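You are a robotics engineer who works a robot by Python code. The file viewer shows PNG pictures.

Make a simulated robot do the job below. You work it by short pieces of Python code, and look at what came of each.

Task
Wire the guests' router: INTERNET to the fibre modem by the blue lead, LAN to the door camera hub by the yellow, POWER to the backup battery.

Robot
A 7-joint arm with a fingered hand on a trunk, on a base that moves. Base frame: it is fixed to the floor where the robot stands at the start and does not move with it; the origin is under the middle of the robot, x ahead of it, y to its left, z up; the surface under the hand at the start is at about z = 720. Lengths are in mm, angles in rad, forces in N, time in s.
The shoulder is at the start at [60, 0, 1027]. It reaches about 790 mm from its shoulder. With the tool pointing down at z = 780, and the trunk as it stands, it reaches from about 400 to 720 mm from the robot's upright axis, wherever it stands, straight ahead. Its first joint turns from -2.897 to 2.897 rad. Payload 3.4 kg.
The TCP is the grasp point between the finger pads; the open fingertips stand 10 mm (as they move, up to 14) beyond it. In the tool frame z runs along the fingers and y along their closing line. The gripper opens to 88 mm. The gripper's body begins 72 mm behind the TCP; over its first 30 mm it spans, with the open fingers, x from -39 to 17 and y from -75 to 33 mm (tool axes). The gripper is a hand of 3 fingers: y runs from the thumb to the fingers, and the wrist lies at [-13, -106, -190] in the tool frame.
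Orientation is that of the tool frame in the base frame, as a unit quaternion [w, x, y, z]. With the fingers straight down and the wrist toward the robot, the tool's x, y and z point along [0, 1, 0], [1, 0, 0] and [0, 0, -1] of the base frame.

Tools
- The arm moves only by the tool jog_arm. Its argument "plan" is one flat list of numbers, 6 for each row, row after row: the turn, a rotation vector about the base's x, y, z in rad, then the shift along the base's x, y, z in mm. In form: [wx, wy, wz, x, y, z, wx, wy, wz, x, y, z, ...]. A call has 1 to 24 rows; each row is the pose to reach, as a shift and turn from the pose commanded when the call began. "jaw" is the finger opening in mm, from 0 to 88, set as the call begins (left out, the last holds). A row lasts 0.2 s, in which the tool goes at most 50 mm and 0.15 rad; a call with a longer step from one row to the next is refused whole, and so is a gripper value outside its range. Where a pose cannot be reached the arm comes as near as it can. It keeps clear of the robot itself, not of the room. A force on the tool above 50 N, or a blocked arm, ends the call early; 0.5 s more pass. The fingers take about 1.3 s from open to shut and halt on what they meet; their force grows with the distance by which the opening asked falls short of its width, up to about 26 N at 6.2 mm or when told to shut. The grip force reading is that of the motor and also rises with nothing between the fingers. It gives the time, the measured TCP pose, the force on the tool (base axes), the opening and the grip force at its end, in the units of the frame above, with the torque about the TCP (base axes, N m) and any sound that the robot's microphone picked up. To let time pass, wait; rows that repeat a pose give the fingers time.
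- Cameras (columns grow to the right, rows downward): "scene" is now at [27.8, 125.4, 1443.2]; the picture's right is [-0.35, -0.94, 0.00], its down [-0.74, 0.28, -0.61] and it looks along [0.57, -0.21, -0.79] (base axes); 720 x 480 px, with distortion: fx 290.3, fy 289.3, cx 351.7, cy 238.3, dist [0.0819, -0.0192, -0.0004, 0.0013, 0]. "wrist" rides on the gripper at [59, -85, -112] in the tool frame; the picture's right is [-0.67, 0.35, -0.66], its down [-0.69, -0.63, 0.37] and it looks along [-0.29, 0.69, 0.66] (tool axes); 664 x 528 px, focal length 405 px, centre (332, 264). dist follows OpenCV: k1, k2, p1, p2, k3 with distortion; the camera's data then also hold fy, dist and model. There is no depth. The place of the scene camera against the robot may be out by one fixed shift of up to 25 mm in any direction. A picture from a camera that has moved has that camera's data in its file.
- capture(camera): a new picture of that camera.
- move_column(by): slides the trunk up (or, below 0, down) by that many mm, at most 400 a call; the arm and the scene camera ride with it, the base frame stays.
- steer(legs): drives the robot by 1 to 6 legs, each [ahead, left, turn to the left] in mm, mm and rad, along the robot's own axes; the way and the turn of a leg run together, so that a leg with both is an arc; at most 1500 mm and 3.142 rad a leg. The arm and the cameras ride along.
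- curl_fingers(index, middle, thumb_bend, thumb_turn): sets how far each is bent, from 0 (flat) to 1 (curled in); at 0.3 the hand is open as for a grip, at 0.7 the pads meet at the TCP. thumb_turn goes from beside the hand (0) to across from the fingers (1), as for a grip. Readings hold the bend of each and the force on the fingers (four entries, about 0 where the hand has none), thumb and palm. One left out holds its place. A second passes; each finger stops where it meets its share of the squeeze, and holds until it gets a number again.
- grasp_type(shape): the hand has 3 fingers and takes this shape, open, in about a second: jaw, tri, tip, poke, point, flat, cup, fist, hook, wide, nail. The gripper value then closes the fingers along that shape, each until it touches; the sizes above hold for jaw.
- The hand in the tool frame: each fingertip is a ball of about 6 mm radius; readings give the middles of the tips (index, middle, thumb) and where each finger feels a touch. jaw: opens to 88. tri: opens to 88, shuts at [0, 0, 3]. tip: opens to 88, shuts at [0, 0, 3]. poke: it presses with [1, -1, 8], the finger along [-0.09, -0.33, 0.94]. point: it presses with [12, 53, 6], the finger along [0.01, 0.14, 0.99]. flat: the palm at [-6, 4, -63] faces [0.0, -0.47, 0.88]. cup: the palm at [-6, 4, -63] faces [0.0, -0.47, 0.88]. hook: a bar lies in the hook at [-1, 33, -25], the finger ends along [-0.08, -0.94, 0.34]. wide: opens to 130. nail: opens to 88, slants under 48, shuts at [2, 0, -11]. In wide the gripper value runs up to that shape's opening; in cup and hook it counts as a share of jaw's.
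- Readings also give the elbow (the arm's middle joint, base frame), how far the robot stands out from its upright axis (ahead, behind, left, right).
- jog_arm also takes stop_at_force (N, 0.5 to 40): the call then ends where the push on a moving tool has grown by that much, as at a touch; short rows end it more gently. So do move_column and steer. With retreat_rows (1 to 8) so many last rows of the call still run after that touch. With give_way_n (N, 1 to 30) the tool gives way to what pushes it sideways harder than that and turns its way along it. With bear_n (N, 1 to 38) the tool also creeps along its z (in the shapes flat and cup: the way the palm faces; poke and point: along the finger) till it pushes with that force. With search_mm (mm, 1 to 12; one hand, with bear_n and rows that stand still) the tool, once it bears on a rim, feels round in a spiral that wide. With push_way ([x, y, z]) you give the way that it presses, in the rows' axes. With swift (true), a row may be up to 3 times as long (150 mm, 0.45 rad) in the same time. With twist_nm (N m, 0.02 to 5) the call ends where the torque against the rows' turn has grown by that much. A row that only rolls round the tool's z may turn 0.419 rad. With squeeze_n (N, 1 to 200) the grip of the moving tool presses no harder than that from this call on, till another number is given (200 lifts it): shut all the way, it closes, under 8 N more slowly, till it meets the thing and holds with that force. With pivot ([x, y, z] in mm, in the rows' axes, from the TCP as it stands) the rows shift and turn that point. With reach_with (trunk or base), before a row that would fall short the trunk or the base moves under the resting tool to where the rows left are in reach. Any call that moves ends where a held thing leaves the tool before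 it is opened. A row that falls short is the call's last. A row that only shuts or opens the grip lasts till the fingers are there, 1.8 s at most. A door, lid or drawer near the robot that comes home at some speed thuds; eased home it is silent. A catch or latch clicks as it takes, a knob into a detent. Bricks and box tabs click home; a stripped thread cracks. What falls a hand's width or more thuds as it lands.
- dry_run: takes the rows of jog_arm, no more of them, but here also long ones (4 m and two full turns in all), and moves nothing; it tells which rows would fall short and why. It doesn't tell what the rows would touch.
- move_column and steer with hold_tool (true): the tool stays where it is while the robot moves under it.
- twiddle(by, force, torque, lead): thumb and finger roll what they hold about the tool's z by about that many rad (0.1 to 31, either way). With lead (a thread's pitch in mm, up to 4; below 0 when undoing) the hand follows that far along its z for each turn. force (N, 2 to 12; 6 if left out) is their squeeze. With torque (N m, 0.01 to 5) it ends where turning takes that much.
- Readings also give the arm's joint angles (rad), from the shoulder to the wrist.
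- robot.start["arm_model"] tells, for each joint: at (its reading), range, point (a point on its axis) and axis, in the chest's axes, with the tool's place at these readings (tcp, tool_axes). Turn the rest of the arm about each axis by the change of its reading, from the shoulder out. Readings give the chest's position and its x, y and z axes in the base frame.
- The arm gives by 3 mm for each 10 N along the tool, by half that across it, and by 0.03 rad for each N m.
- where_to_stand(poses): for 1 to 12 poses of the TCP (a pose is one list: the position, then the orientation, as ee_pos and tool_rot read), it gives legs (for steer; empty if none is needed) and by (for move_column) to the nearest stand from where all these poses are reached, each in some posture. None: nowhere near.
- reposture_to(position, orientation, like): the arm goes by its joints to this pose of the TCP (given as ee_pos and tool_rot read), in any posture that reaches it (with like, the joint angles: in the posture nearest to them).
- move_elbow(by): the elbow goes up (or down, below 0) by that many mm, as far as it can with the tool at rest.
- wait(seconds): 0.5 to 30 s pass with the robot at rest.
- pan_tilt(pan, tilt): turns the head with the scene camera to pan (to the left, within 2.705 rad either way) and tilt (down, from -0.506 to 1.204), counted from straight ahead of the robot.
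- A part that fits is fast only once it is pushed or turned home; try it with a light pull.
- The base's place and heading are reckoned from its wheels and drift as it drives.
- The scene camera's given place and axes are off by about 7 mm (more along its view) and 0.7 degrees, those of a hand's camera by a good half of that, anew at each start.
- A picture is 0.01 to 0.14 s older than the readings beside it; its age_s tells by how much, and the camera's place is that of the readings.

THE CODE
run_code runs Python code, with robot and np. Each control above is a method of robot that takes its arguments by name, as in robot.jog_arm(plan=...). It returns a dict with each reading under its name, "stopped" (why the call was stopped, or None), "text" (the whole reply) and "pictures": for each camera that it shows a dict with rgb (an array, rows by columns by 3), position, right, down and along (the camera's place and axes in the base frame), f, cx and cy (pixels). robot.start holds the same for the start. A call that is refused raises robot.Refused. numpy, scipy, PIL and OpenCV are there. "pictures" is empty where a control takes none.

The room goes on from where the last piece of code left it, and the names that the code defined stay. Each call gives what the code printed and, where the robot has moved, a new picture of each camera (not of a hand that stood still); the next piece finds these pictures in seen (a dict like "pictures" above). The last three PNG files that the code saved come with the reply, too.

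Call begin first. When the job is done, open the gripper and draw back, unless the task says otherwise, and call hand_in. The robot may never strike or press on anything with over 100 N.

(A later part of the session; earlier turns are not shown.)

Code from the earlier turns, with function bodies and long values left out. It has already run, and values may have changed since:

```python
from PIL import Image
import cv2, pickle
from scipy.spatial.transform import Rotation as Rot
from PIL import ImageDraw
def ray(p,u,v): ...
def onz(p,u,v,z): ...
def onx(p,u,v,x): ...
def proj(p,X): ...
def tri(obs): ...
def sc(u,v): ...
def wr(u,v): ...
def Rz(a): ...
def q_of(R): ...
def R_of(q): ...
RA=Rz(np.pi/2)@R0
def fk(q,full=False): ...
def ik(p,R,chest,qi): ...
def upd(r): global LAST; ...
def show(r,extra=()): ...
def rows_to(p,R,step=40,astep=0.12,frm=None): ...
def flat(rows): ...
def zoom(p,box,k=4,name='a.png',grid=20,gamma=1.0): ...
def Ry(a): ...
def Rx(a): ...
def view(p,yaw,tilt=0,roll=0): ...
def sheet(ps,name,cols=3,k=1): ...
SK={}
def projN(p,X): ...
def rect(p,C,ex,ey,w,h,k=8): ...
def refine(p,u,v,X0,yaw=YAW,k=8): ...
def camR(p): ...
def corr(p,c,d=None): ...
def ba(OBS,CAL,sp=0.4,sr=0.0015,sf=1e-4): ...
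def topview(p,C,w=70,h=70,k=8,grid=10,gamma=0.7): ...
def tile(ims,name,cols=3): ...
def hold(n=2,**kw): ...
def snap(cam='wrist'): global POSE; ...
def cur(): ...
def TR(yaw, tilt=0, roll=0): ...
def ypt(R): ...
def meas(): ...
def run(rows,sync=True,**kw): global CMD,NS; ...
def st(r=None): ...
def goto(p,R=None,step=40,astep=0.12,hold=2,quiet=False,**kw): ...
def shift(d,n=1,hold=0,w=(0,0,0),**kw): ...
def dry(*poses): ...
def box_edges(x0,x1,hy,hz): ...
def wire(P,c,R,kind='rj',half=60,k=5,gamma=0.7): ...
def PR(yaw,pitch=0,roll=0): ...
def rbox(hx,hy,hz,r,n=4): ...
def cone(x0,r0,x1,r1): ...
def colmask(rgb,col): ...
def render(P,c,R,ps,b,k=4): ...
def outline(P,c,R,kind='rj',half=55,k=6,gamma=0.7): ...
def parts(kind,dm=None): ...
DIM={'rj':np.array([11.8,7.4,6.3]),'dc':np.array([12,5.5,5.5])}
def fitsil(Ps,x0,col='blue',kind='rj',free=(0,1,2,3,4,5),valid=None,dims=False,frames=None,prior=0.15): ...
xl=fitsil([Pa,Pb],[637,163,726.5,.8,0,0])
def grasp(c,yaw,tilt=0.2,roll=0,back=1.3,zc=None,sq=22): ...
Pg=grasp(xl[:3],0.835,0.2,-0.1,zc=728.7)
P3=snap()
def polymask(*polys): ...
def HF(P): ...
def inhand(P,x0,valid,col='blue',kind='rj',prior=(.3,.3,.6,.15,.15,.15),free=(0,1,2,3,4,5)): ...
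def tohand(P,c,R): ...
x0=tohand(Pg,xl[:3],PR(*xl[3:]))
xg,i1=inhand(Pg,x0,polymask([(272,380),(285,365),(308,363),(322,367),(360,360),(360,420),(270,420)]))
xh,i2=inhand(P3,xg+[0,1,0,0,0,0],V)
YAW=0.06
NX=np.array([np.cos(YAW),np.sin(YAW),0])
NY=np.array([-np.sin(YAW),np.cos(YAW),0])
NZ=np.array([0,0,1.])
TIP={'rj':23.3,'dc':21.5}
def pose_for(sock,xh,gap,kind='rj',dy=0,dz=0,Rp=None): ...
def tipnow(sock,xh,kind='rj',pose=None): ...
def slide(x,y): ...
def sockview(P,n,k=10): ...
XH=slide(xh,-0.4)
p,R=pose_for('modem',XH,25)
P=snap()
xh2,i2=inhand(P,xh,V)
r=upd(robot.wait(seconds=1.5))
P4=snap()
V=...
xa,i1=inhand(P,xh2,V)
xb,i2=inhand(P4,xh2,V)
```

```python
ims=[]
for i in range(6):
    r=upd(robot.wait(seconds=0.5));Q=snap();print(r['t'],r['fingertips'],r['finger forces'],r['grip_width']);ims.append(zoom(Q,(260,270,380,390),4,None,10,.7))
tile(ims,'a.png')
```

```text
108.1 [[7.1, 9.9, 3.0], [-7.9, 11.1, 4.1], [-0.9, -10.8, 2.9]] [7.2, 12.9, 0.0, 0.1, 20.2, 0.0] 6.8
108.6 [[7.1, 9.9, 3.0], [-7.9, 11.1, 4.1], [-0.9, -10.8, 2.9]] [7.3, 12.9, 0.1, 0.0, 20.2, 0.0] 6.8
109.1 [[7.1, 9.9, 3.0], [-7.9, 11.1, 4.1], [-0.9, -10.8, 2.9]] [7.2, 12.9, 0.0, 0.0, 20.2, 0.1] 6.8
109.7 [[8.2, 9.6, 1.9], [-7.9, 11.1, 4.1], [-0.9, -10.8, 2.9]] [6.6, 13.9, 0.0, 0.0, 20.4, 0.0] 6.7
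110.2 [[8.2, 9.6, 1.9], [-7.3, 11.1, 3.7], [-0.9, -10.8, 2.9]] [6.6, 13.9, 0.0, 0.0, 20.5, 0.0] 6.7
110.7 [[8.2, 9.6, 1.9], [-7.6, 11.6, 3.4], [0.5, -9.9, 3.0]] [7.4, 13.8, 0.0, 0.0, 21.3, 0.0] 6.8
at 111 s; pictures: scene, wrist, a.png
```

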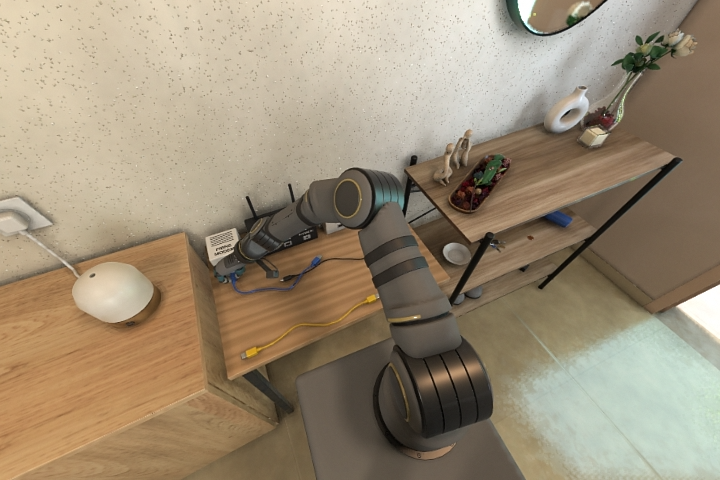

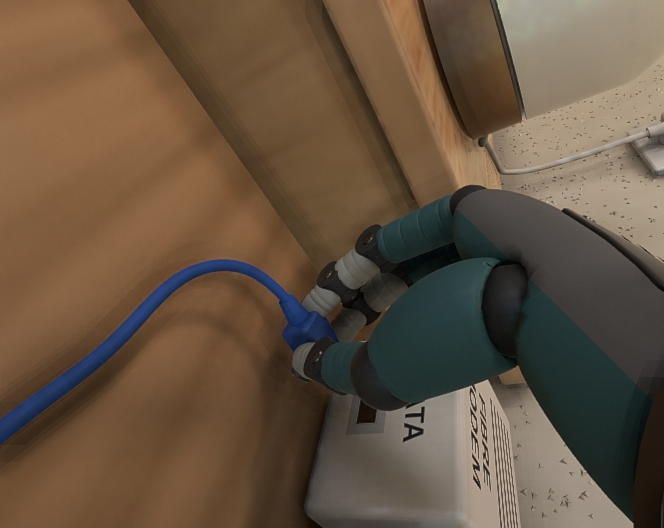

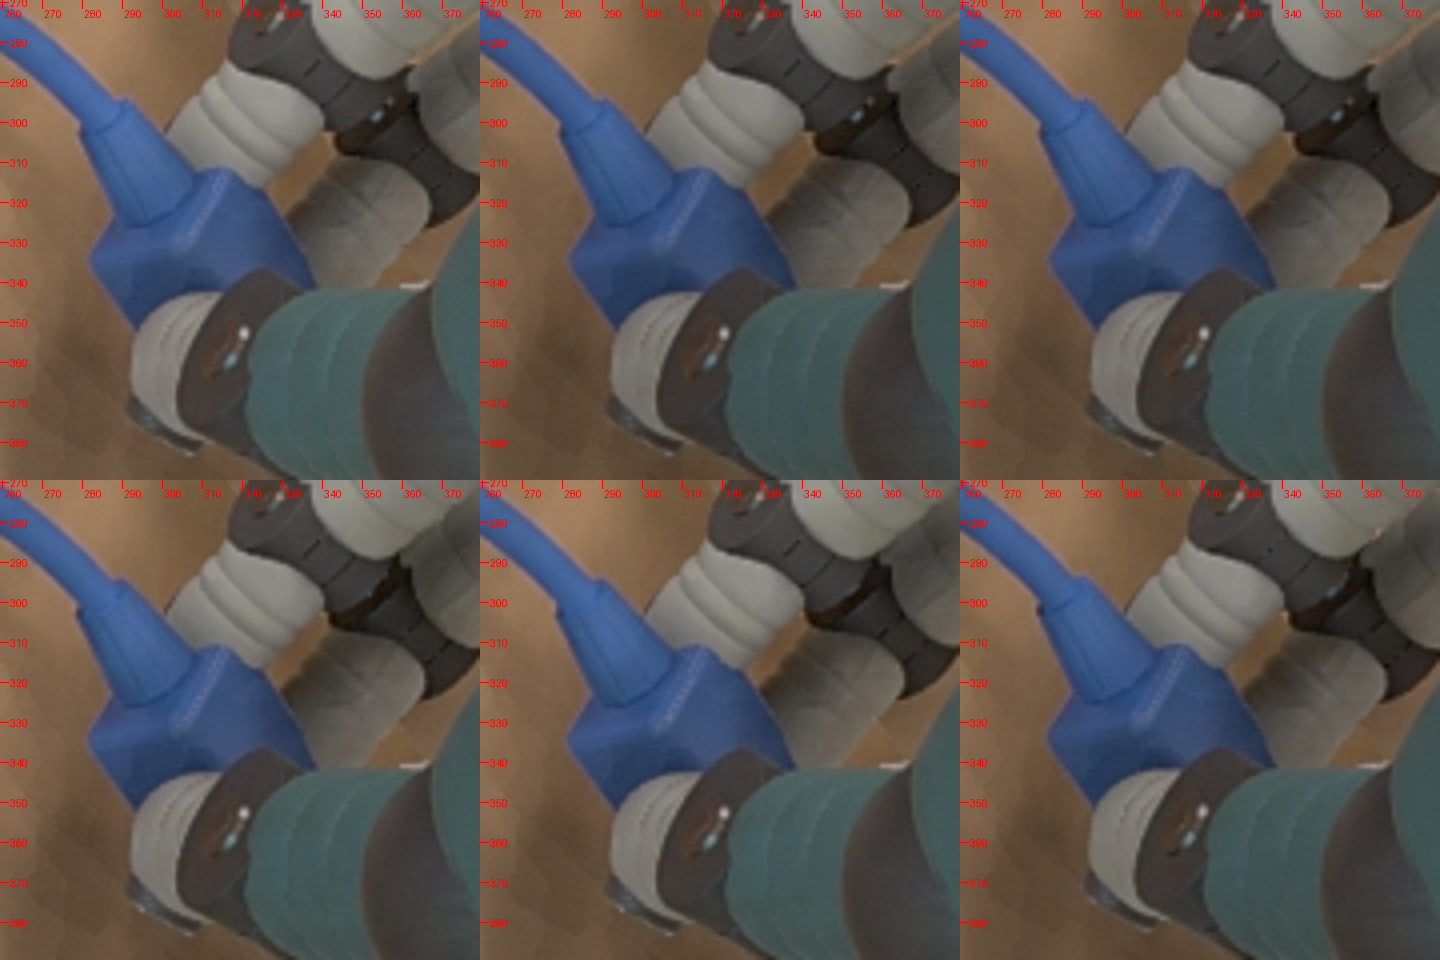

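```python
V=polymask([(289,354),(299,341),(314,340),(325,334),(337,339),(365,339),(365,420),(280,420)],[(315,306),(330,306),(330,321),(318,319)])
xb,i2=inhand(Q,[0,-1,-5,-.04,-.3,-.05],V,prior=(.3,.6,.6,.3,.3,.3))
def edges(P,x,kind='rj',k=8):
    t,R=HF(P);c=t+R@x[:3];Rp=R@PR(*x[3:]);b=np.array([265,285,365,405]);im=zoom(P,b,k,None,10,.6);d=ImageDraw.Draw(im);dm=DIM[kind]-(.4 if kind=='rj' else .8)
    for a,e in box_edges(-dm[0],dm[0],dm[1],dm[2]):
        A=(proj(P,c+Rp@a)-b[:2]+.5)*k;E=(proj(P,c+Rp@e)-b[:2]+.5)*k;d.line([*A,*E],fill=(0,255,0))
    return im
tile([i2,edges(Q,xb)],'a.png')
```

```text
fit [ 0.21 -0.57 -4.62] [-0.053, -0.285, 0.171]  res 7.5
at 111 s; pictures: a.png
```

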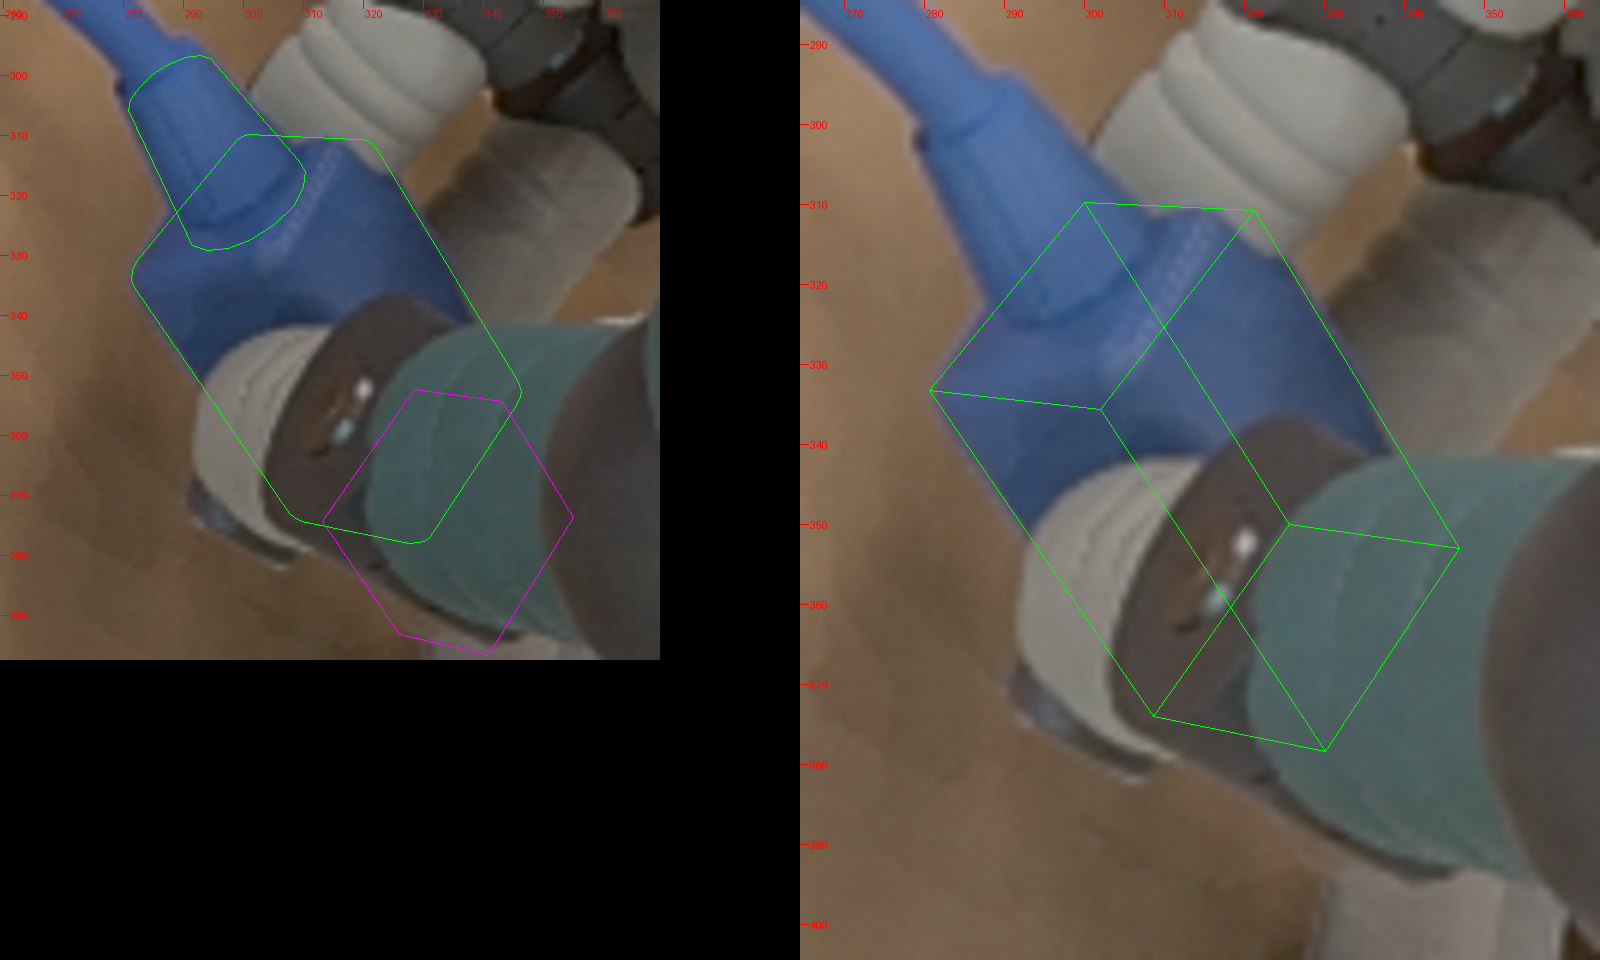

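```python
V=polymask([(289,354),(299,341),(314,340),(325,334),(337,339),(365,339),(365,420),(280,420)],[(304,302),(330,302),(330,321),(318,319),(306,314)])
xb,i2=inhand(Q,[-1,-1,-5,-.04,-.31,-.05],V,prior=(.3,.6,.6,.6,.6,3))
XH=slide(xb,-0.3);print(XH)
tile([i2,edges(Q,xb)],'a.png')
p,R=pose_for('modem',XH,6);print(p,ypt(R))
r=goto(p,R,step=5,astep=0.05);print(r['fingertips'],tipnow('modem',XH))
Q2=snap();tile([edges(Q2,xb)],'b.png')
Sx=snap('scene');zoom(Sx,(200,230,280,310),10,'c.png',10)
```

```text
fit [-0.24  0.09 -4.98] [-0.034, -0.293, -0.05]  res 3.4
[-0.52 -0.3  -4.47 -0.03 -0.29 -0.05]
[659.5  191.62 748.33] [0.081, 0.294, 0.042]
t 112.1 tcp [659.95 192.02 748.8 ] cmd [659.59 191.7  748.42] ypt [0.081, 0.298, 0.038] F [-0.1, 0.9, -0.3] M [0.02, -0.01, -0.01] w 6.8 gf 22.0
   > mean force: [0.68, -0.34, -0.2]
   > touch: [[7.8, 9.4, 1.5], [-8.0, 7.5, 3.8], [-0.2, -5.5, 2.4]]
[[7.6, 10.2, 2.5], [-7.6, 11.6, 3.4], [-0.1, -9.8, 2.7]] [-5.52  0.33  0.57]
at 112 s; pictures: scene, wrist, a.png, b.png, c.png
```

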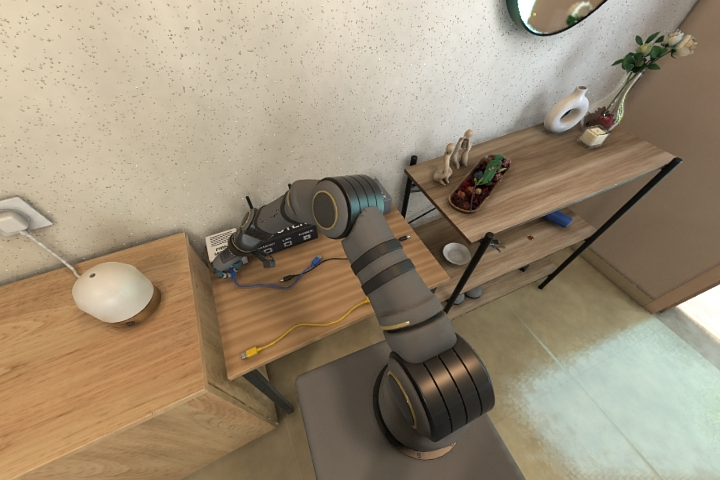

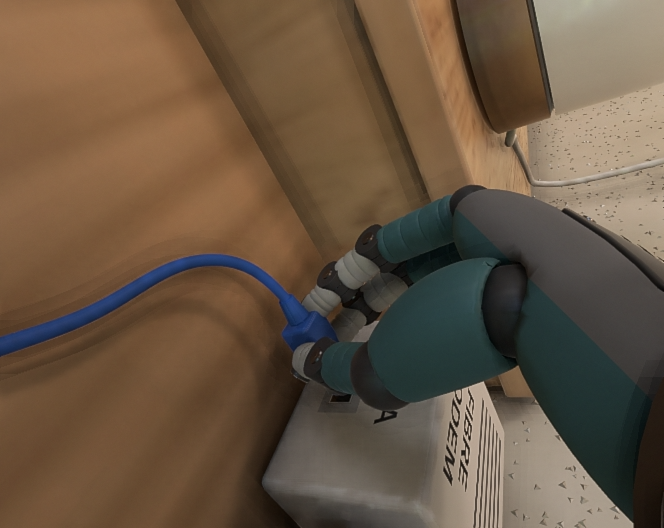

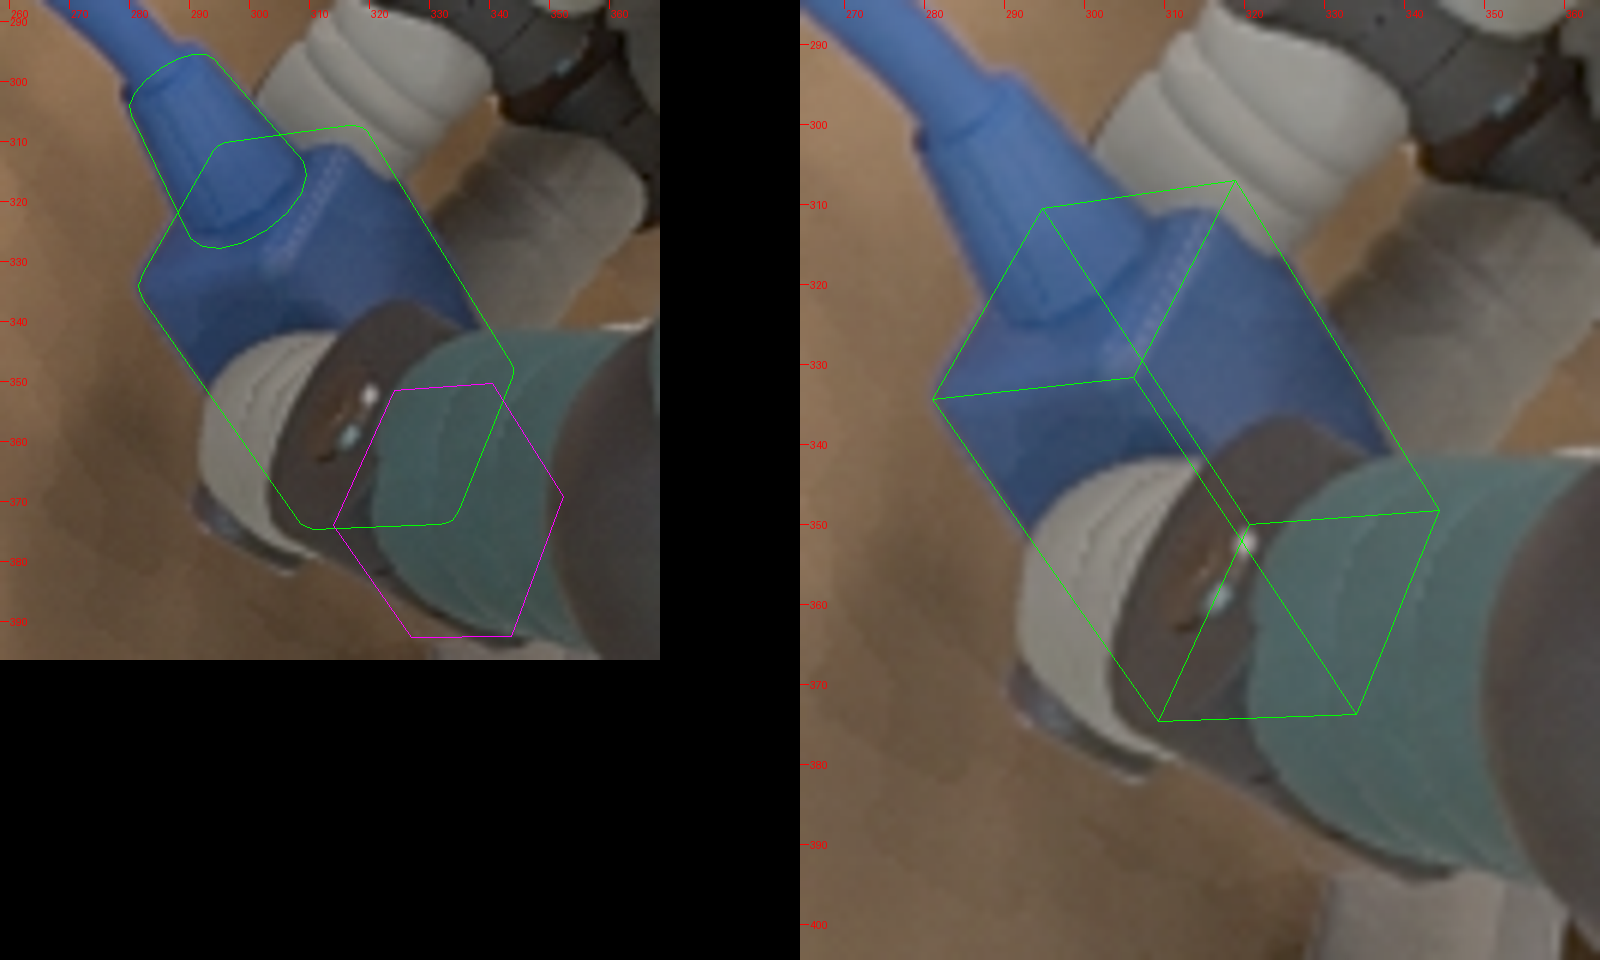

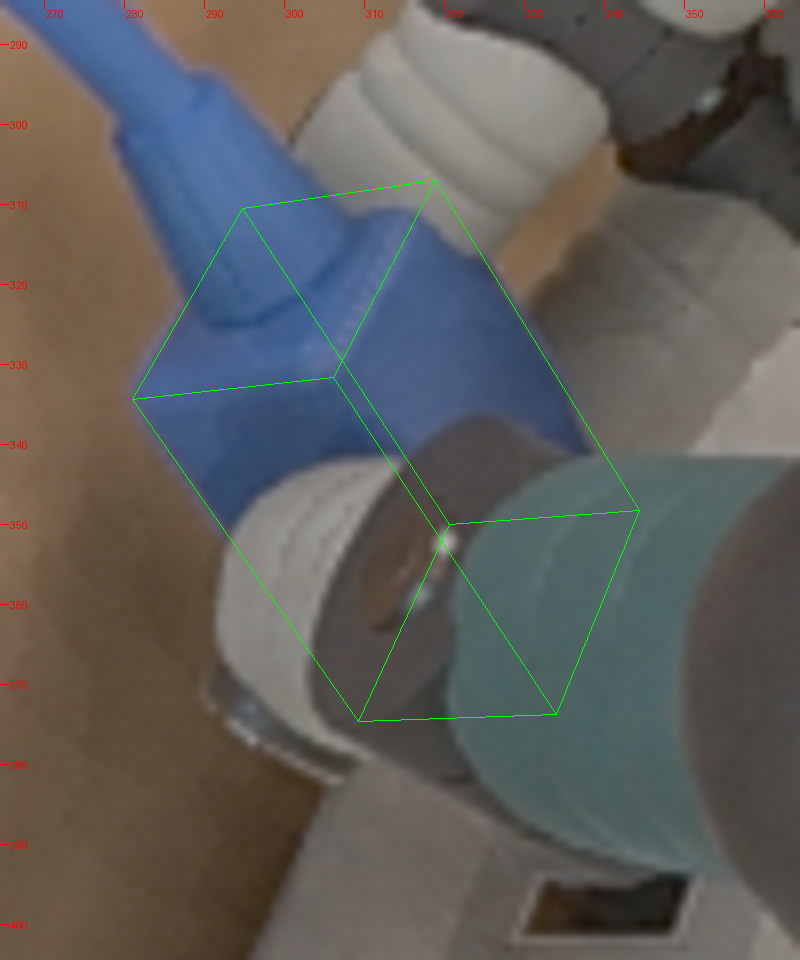

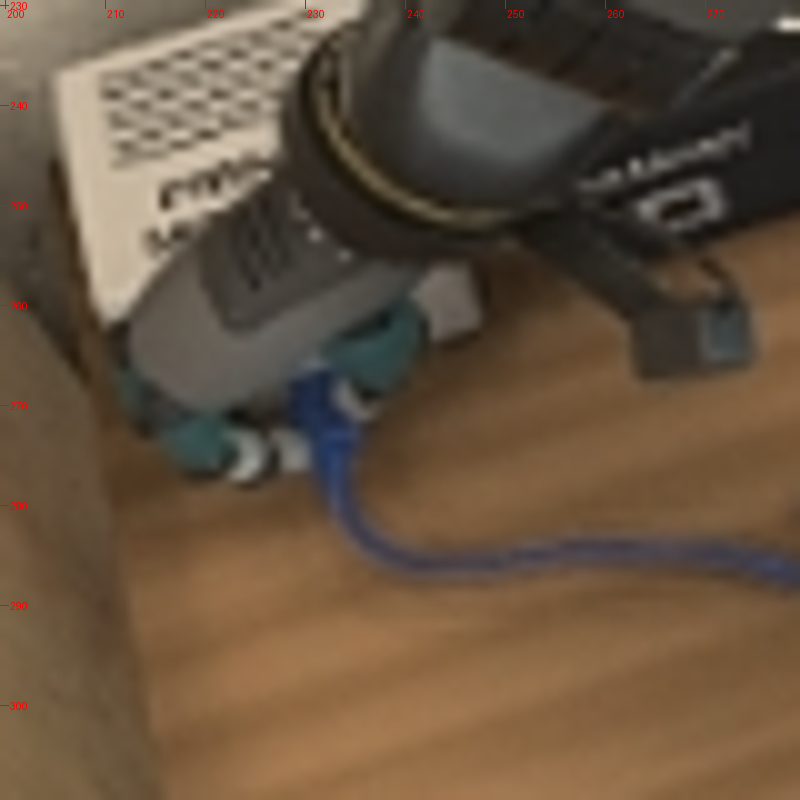

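```python
r=shift(NX*18,n=18,stop_at_force=4)
r=upd(robot.wait(seconds=0.5));st();print(r['fingertips'],tipnow('modem',XH))
Q2=snap();tile([edges(Q2,xb)],'b.png')
```

```text
t 114.7 tcp [666.96 191.96 747.75] cmd [666.96 191.96 747.75] ypt [0.081, 0.297, 0.037] F [-0.8, 0.4, -1.4] M [0.0, -0.01, 0.0] w 8.0 gf 22.0
   > touch: [[9.5, 9.9, 2.9], [-6.9, 7.9, 4.2], [0.5, -5.9, 1.8]]
   > stopped in row 10: the force on the tool changed by as much as was asked; the commanded pose now lies on the row's line, as far along as the tool got
t 115.2 tcp [666.96 191.95 747.79] cmd [666.96 191.96 747.75] ypt [0.081, 0.297, 0.037] F [-1.6, 1.0, -0.9] M [0.01, 0.03, 0.03] w 8.0 gf 21.6
   > mean force: [-0.91, 0.33, -0.25]
   > touch: [[9.1, 10.7, 2.9], [-7.0, 7.6, 3.7], [1.3, -5.5, 1.9]]
[[7.6, 10.2, 2.5], [-7.6, 11.6, 3.4], [0.6, -9.9, 2.3]] [ 1.47 -0.17 -0.47]
at 115 s; pictures: scene, wrist, b.png
```

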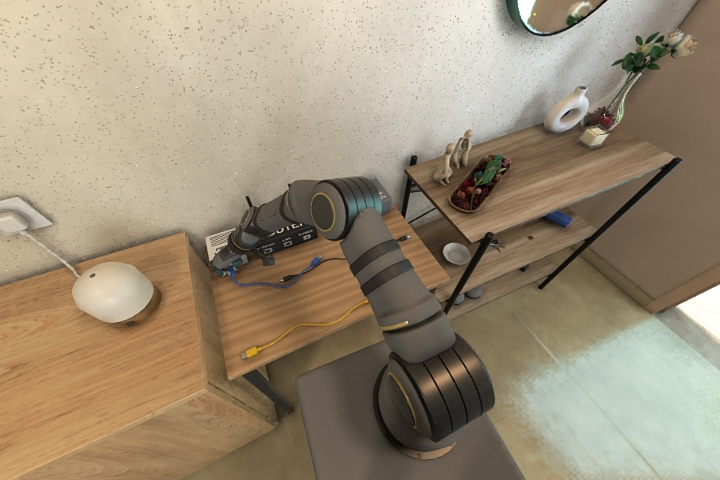

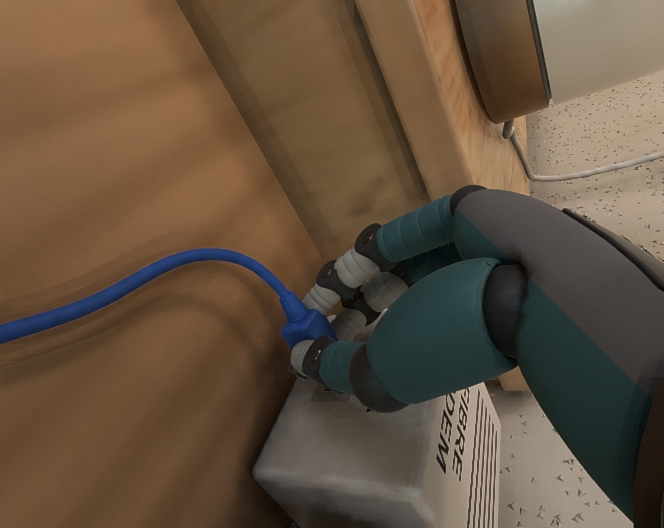

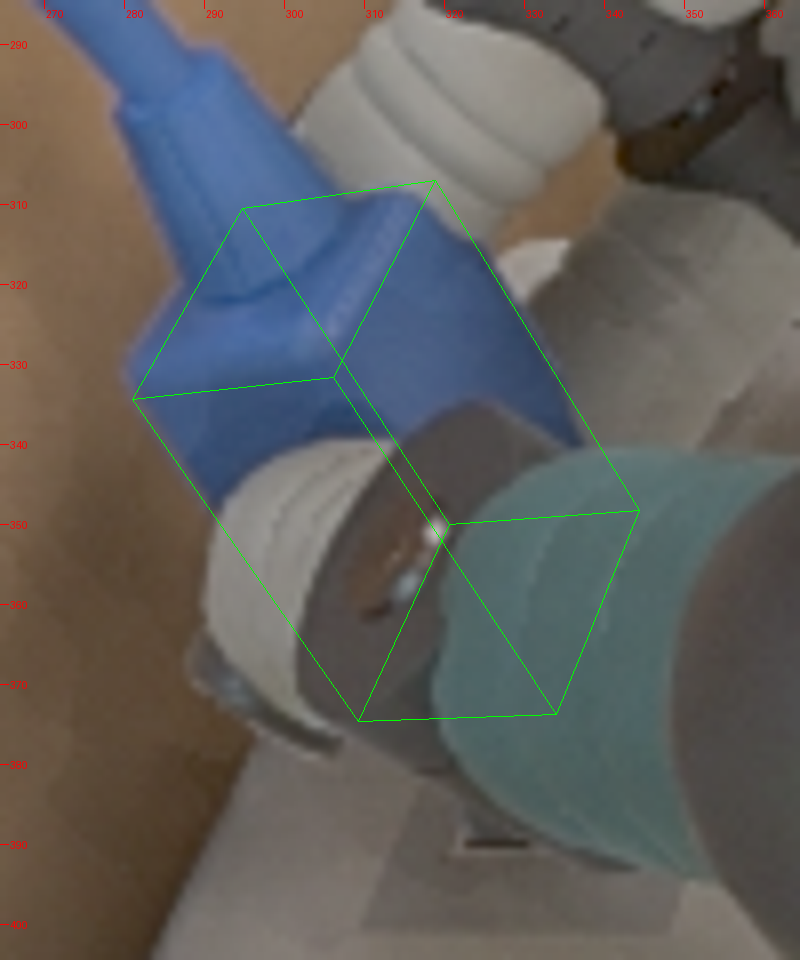

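```python
r=run([np.zeros(6)]*4,bear_n=12,search_mm=3,push_way=[float(v) for v in NX]);st();print(r['fingertips'],r['finger forces'],tipnow('modem',XH))
Q2=snap();tile([edges(Q2,xb)],'b.png')
```

```text
t 120.8 tcp [671.87 193.34 750.02] cmd [671.87 193.34 750.02] ypt [0.073, 0.267, 0.023] F [-4.7, -2.8, 1.0] M [0.01, 0.06, 0.01] w 6.9 gf 22.1
   > mean force: [-6.49, -0.36, 0.55]
   > touch: [[7.0, 9.1, 3.0], [-10.0, 7.2, 4.1], [-0.1, -7.0, 3.2]]
   > the tool went since the first touch: [4.8, 0.3, 1.3]
   > stopped in row 4: it sank and bears again, or is held from two sides; the commanded pose is now the measured one
[[6.3, 10.0, 3.5], [-9.7, 10.7, 4.4], [0.3, -9.7, 2.6]] [9.3, 12.1, 0.0, 0.0, 23.2, 0.0] [6.32 0.56 1.05]
at 121 s; pictures: scene, wrist, b.png
```

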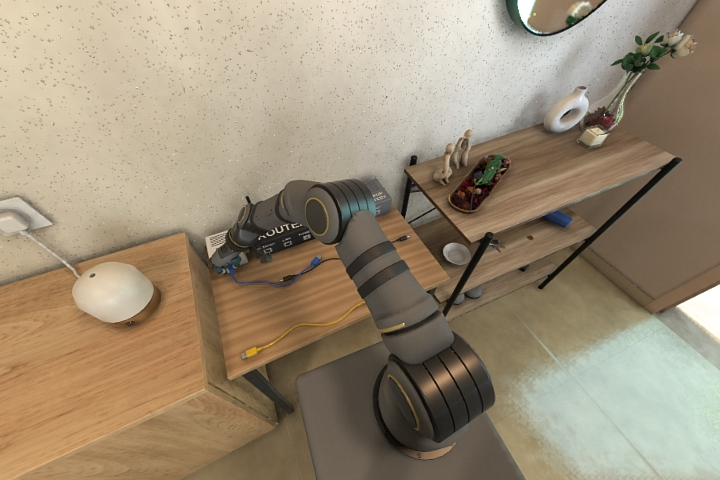

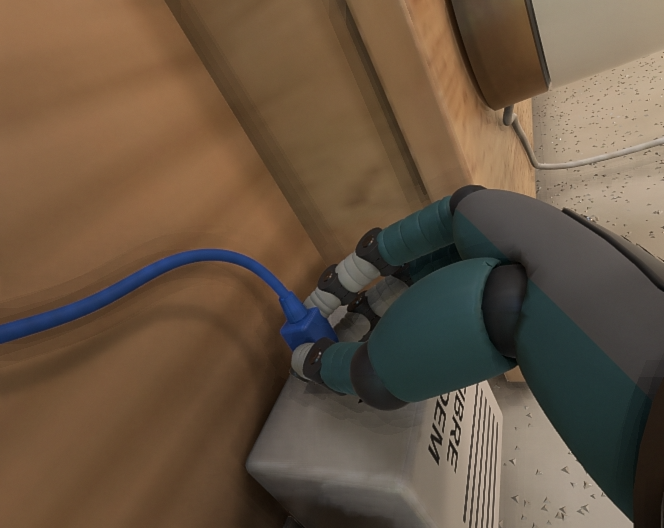

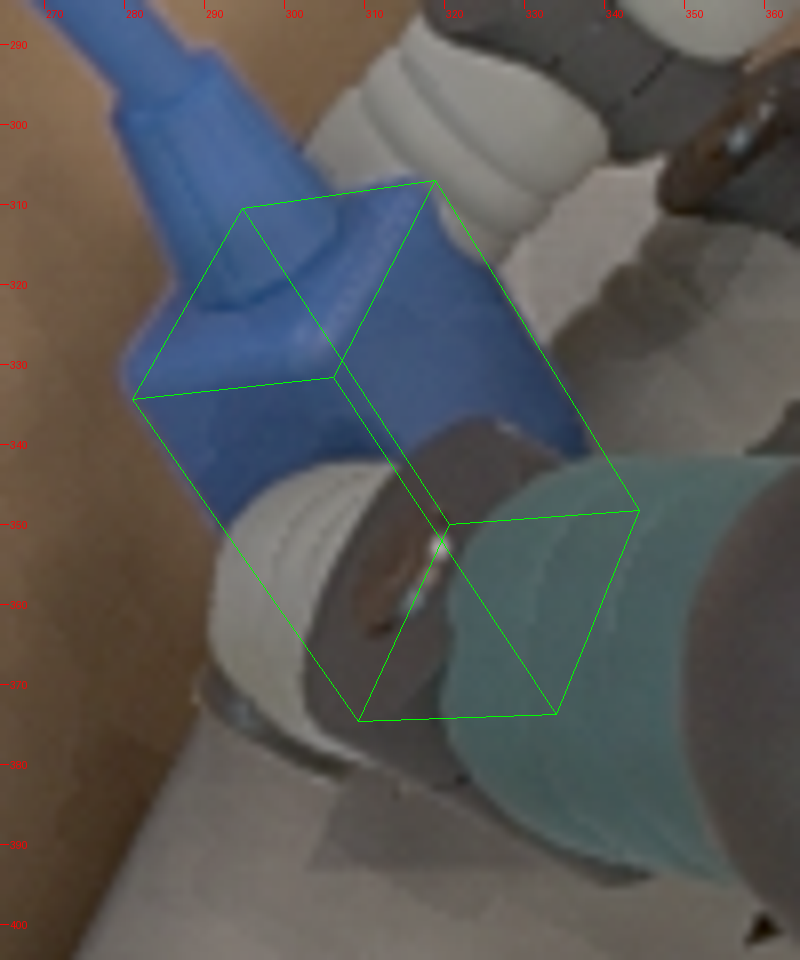

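```python
r=run([np.zeros(6)]*8,bear_n=17,push_way=[float(v) for v in NX]);st();print(r['fingertips'],r['finger forces'],tipnow('modem',XH))
Q2=snap();tile([edges(Q2,xb)],'b.png')
```

```text
t 122.7 tcp [672.56 193.77 750.1 ] cmd [672.56 193.77 750.1 ] ypt [0.078, 0.264, 0.023] F [-17.6, -3.9, 1.4] M [-0.04, 0.09, 0.03] w 7.0 gf 22.2
   > mean force: [-13.4, -3.18, 1.12]
   > touch: [[6.4, 8.6, 1.7], [-9.9, 7.4, 2.8], [0.7, -6.5, 3.1]]
[[7.1, 8.5, 2.9], [-10.1, 10.0, 4.0], [-0.8, -11.0, 2.9]] [9.1, 12.6, 0.0, 0.0, 25.0, 0.1] [7.02 1.09 1.05]
at 123 s; pictures: scene, wrist, b.png
```

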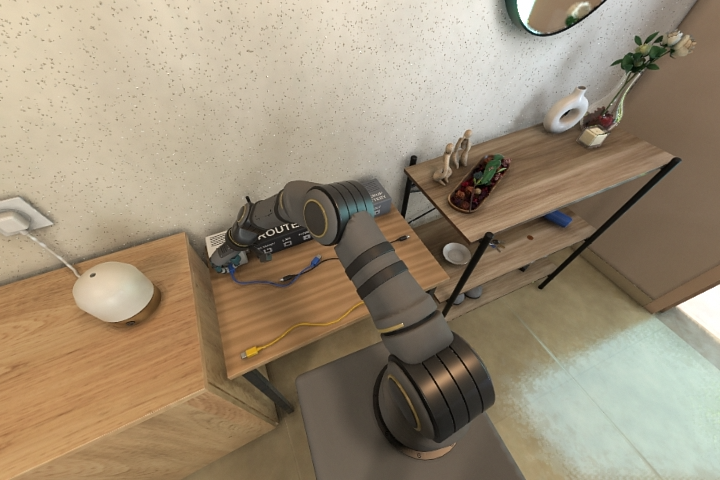

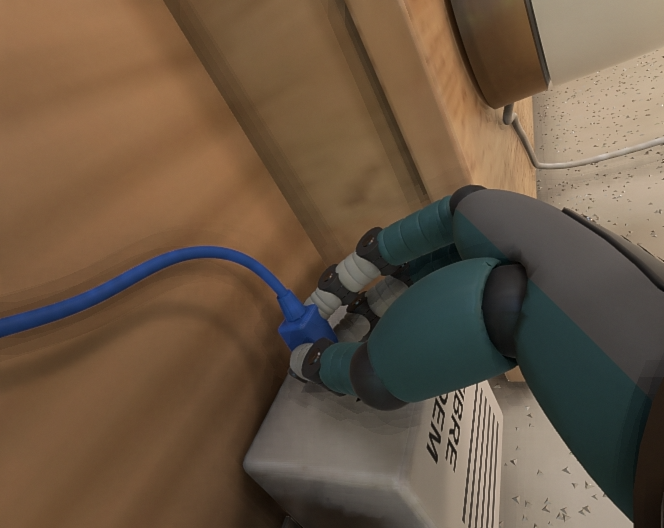

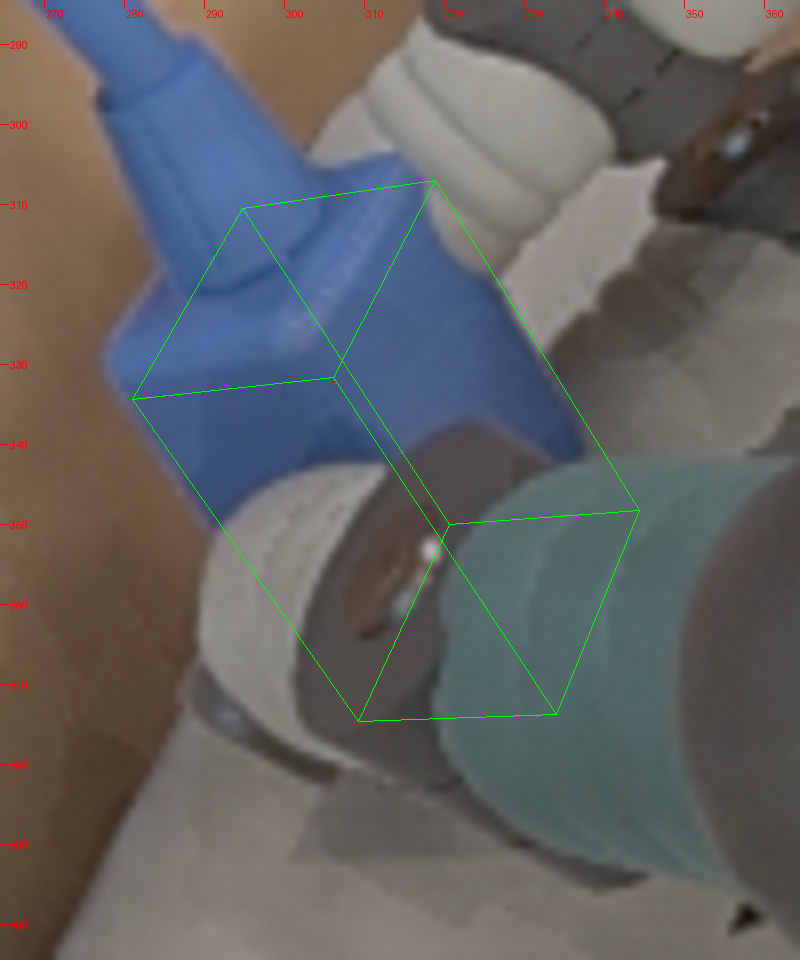

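```python
r=run([np.zeros(6)]*6,bear_n=2,push_way=[float(v) for v in NX]);st();print(r['fingertips'],r['finger forces'])
Q3=snap()
V=polymask([(287,354),(298,341),(312,340),(323,335),(336,340),(365,340),(365,420),(280,420)],[(316,305),(330,302),(330,322),(320,321),(315,312)])
xc,i2=inhand(Q3,[-2,-.5,-5,-.04,-.31,-.05],V,prior=(.3,.6,.6,.3,.3,.3))
def world(P,x,sock,kind='rj'):
    t,R=HF(P);c=t+R@x[:3];Rp=R@PR(*x[3:]);tip=c+Rp@[TIP[kind],0,0]-SK[sock];a=Rot.from_matrix(Rz(YAW).T@Rp).as_euler('ZYX')
    print('tip',np.array([tip@NX,tip@NY,tip[2]]),'ypr',np.round([a[0],-a[1],a[2]],3).tolist())
world(Q3,slide(xc,-.7),'modem')
tile([i2,edges(Q3,xc)],'a.png')
```

```text
t 124.2 tcp [675.79 193.27 750.15] cmd [675.79 193.27 750.15] ypt [0.074, 0.273, 0.022] F [-3.2, -0.3, 1.4] M [-0.01, -0.02, 0.02] w 7.5 gf 22.1
   > mean force: [-3.93, -0.51, 1.47]
   > touch: [[6.8, 9.2, 3.0], [-6.0, 8.2, 3.5], [2.3, -7.8, 2.8]]
[[7.7, 10.4, 3.2], [-6.5, 11.0, 4.0], [3.1, -10.0, 1.4]] [9.4, 12.7, 0.0, 0.1, 23.1, 0.1]
fit [-4.34  0.72 -4.93] [-0.022, -0.336, -0.059]  res 147.2
tip [5.52 0.44 0.53] ypr [0.001, -0.063, -0.032]
at 124 s; pictures: scene, wrist, a.png
```

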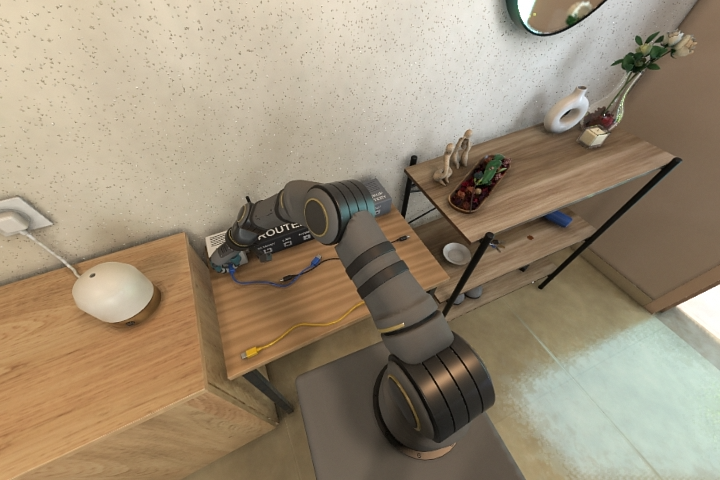

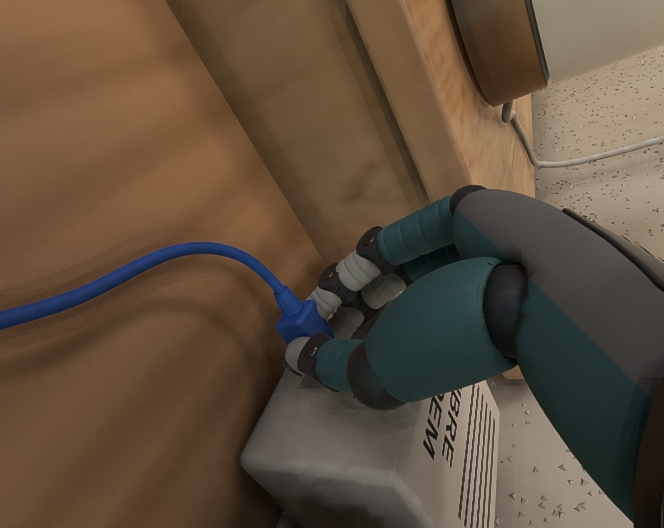

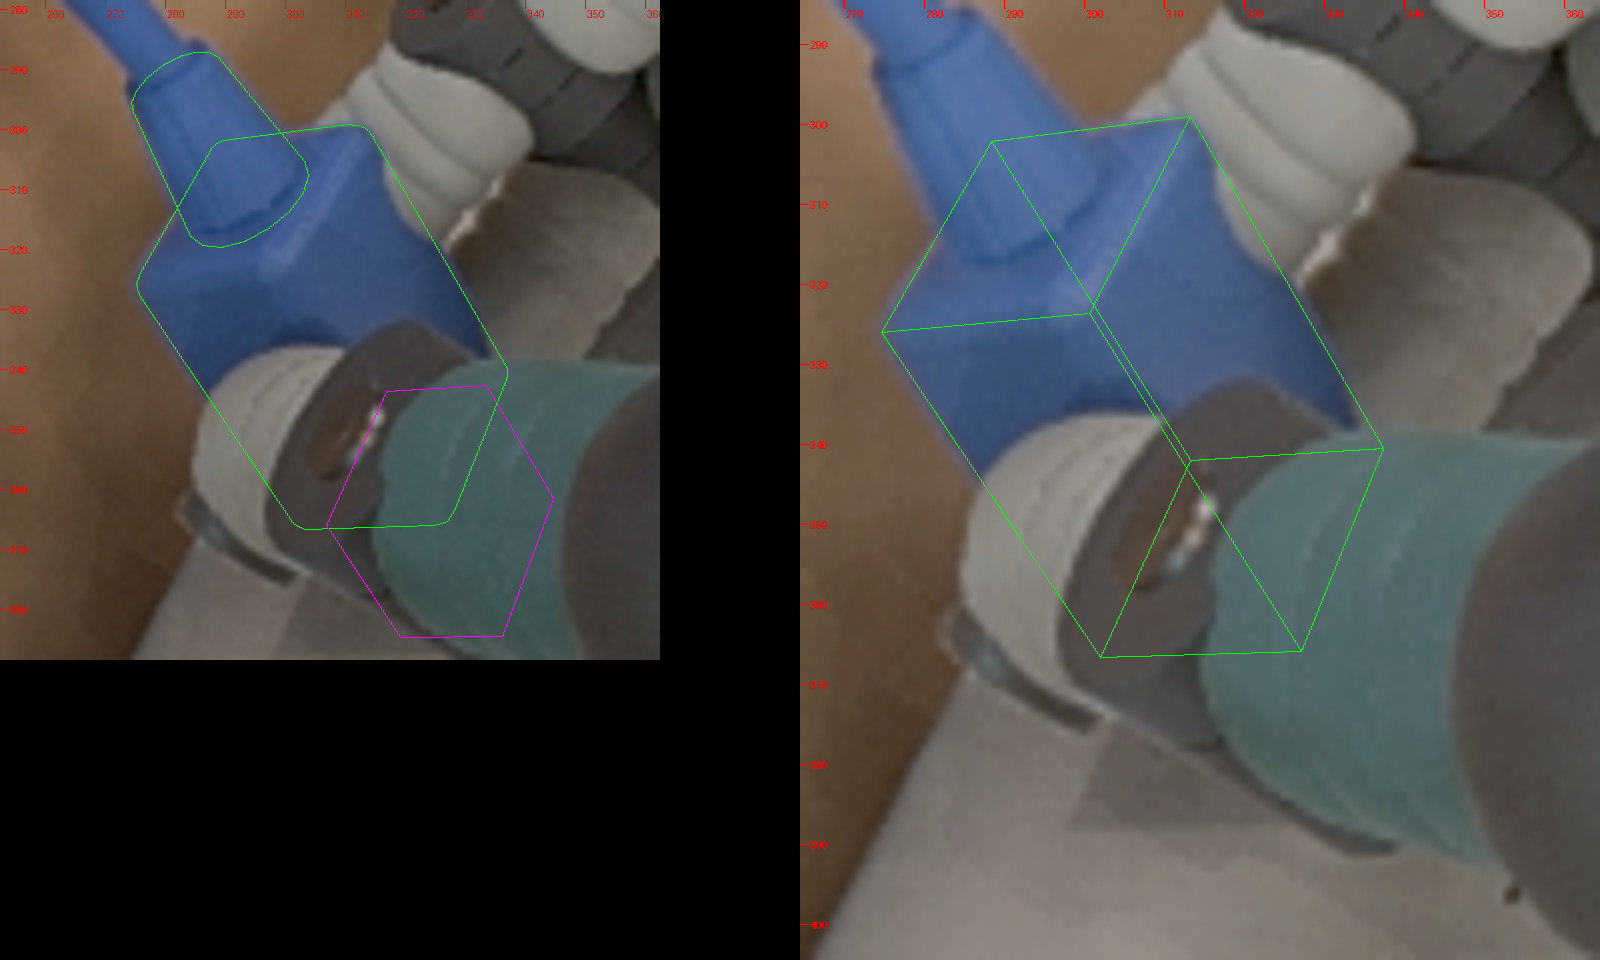

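```python
r=shift(-NX*0.7,hold=1)
r=hold(3,jaw=26);st()
Q4=snap()
r=shift([-12,0,32],n=4,hold=1)
r=goto([650,195,790],TR(-0.5,0.1),step=10);Pa=snap()
r=goto([650,200,785],TR(-1.1,0.0),step=10);Pb=snap()
c0=SK['modem']-18*NX
xl=fitsil([Pa,Pb],[*c0,YAW,0,0]);tip=xl[:3]+PR(*xl[3:])@[23.3,0,0]-SK['modem'];print(tip)
tile([outline(P,xl[:3],PR(*xl[3:])) for P in (Pa,Pb)]+[zoom(Q4,(250,270,380,400),5,None,10,.7)],'a.png')
```

```text
t 124.7 tcp [675.12 192.89 749.84] cmd [675.1  193.23 750.15] ypt [0.075, 0.273, 0.022] F [-1.1, 1.4, 1.4] M [0.02, -0.01, 0.03] w 7.5 gf 21.8
   > touch: [[6.9, 9.0, 2.8], [-5.9, 8.8, 3.1], [2.6, -6.3, 1.8]]
t 126.3 tcp [674.54 192.39 749.51] cmd [675.1  193.23 750.15] ypt [0.074, 0.273, 0.021] F [0.6, -0.5, 0.3] M [-0.03, 0.01, 0.0] w 26.9 gf 0.1
   > mean force: [-0.23, 0.34, 0.41]
t 127.6 tcp [663.75 193.49 782.31] cmd [663.42 193.36 782.23] ypt [0.073, 0.272, 0.021] F [-0.9, -0.5, -0.4] M [0.02, 0.03, 0.0] w 27.1 gf 0.1
t 129.2 tcp [649.62 194.48 790.79] cmd [649.87 194.83 790.26] ypt [-0.498, 0.098, 0.008] F [-0.4, 0.7, 0.2] M [0.0, -0.04, -0.03] w 27.0 gf 0.1
   > mean force: [0.37, 0.29, -0.41]
t 130.9 tcp [649.53 200.44 785.67] cmd [649.88 200.11 785.17] ypt [-1.104, 0.0, 0.001] F [-0.1, 0.4, 0.3] M [0.03, -0.02, -0.02] w 27.0 gf 0.1
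   > mean force: [0.69, -0.57, 0.08]
fit [673.78 193.71 744.12] [-0.009, 0.053, -0.027]  res 919.3
[7.49 0.17 1.46]
at 131 s; pictures: scene, wrist, a.png
```

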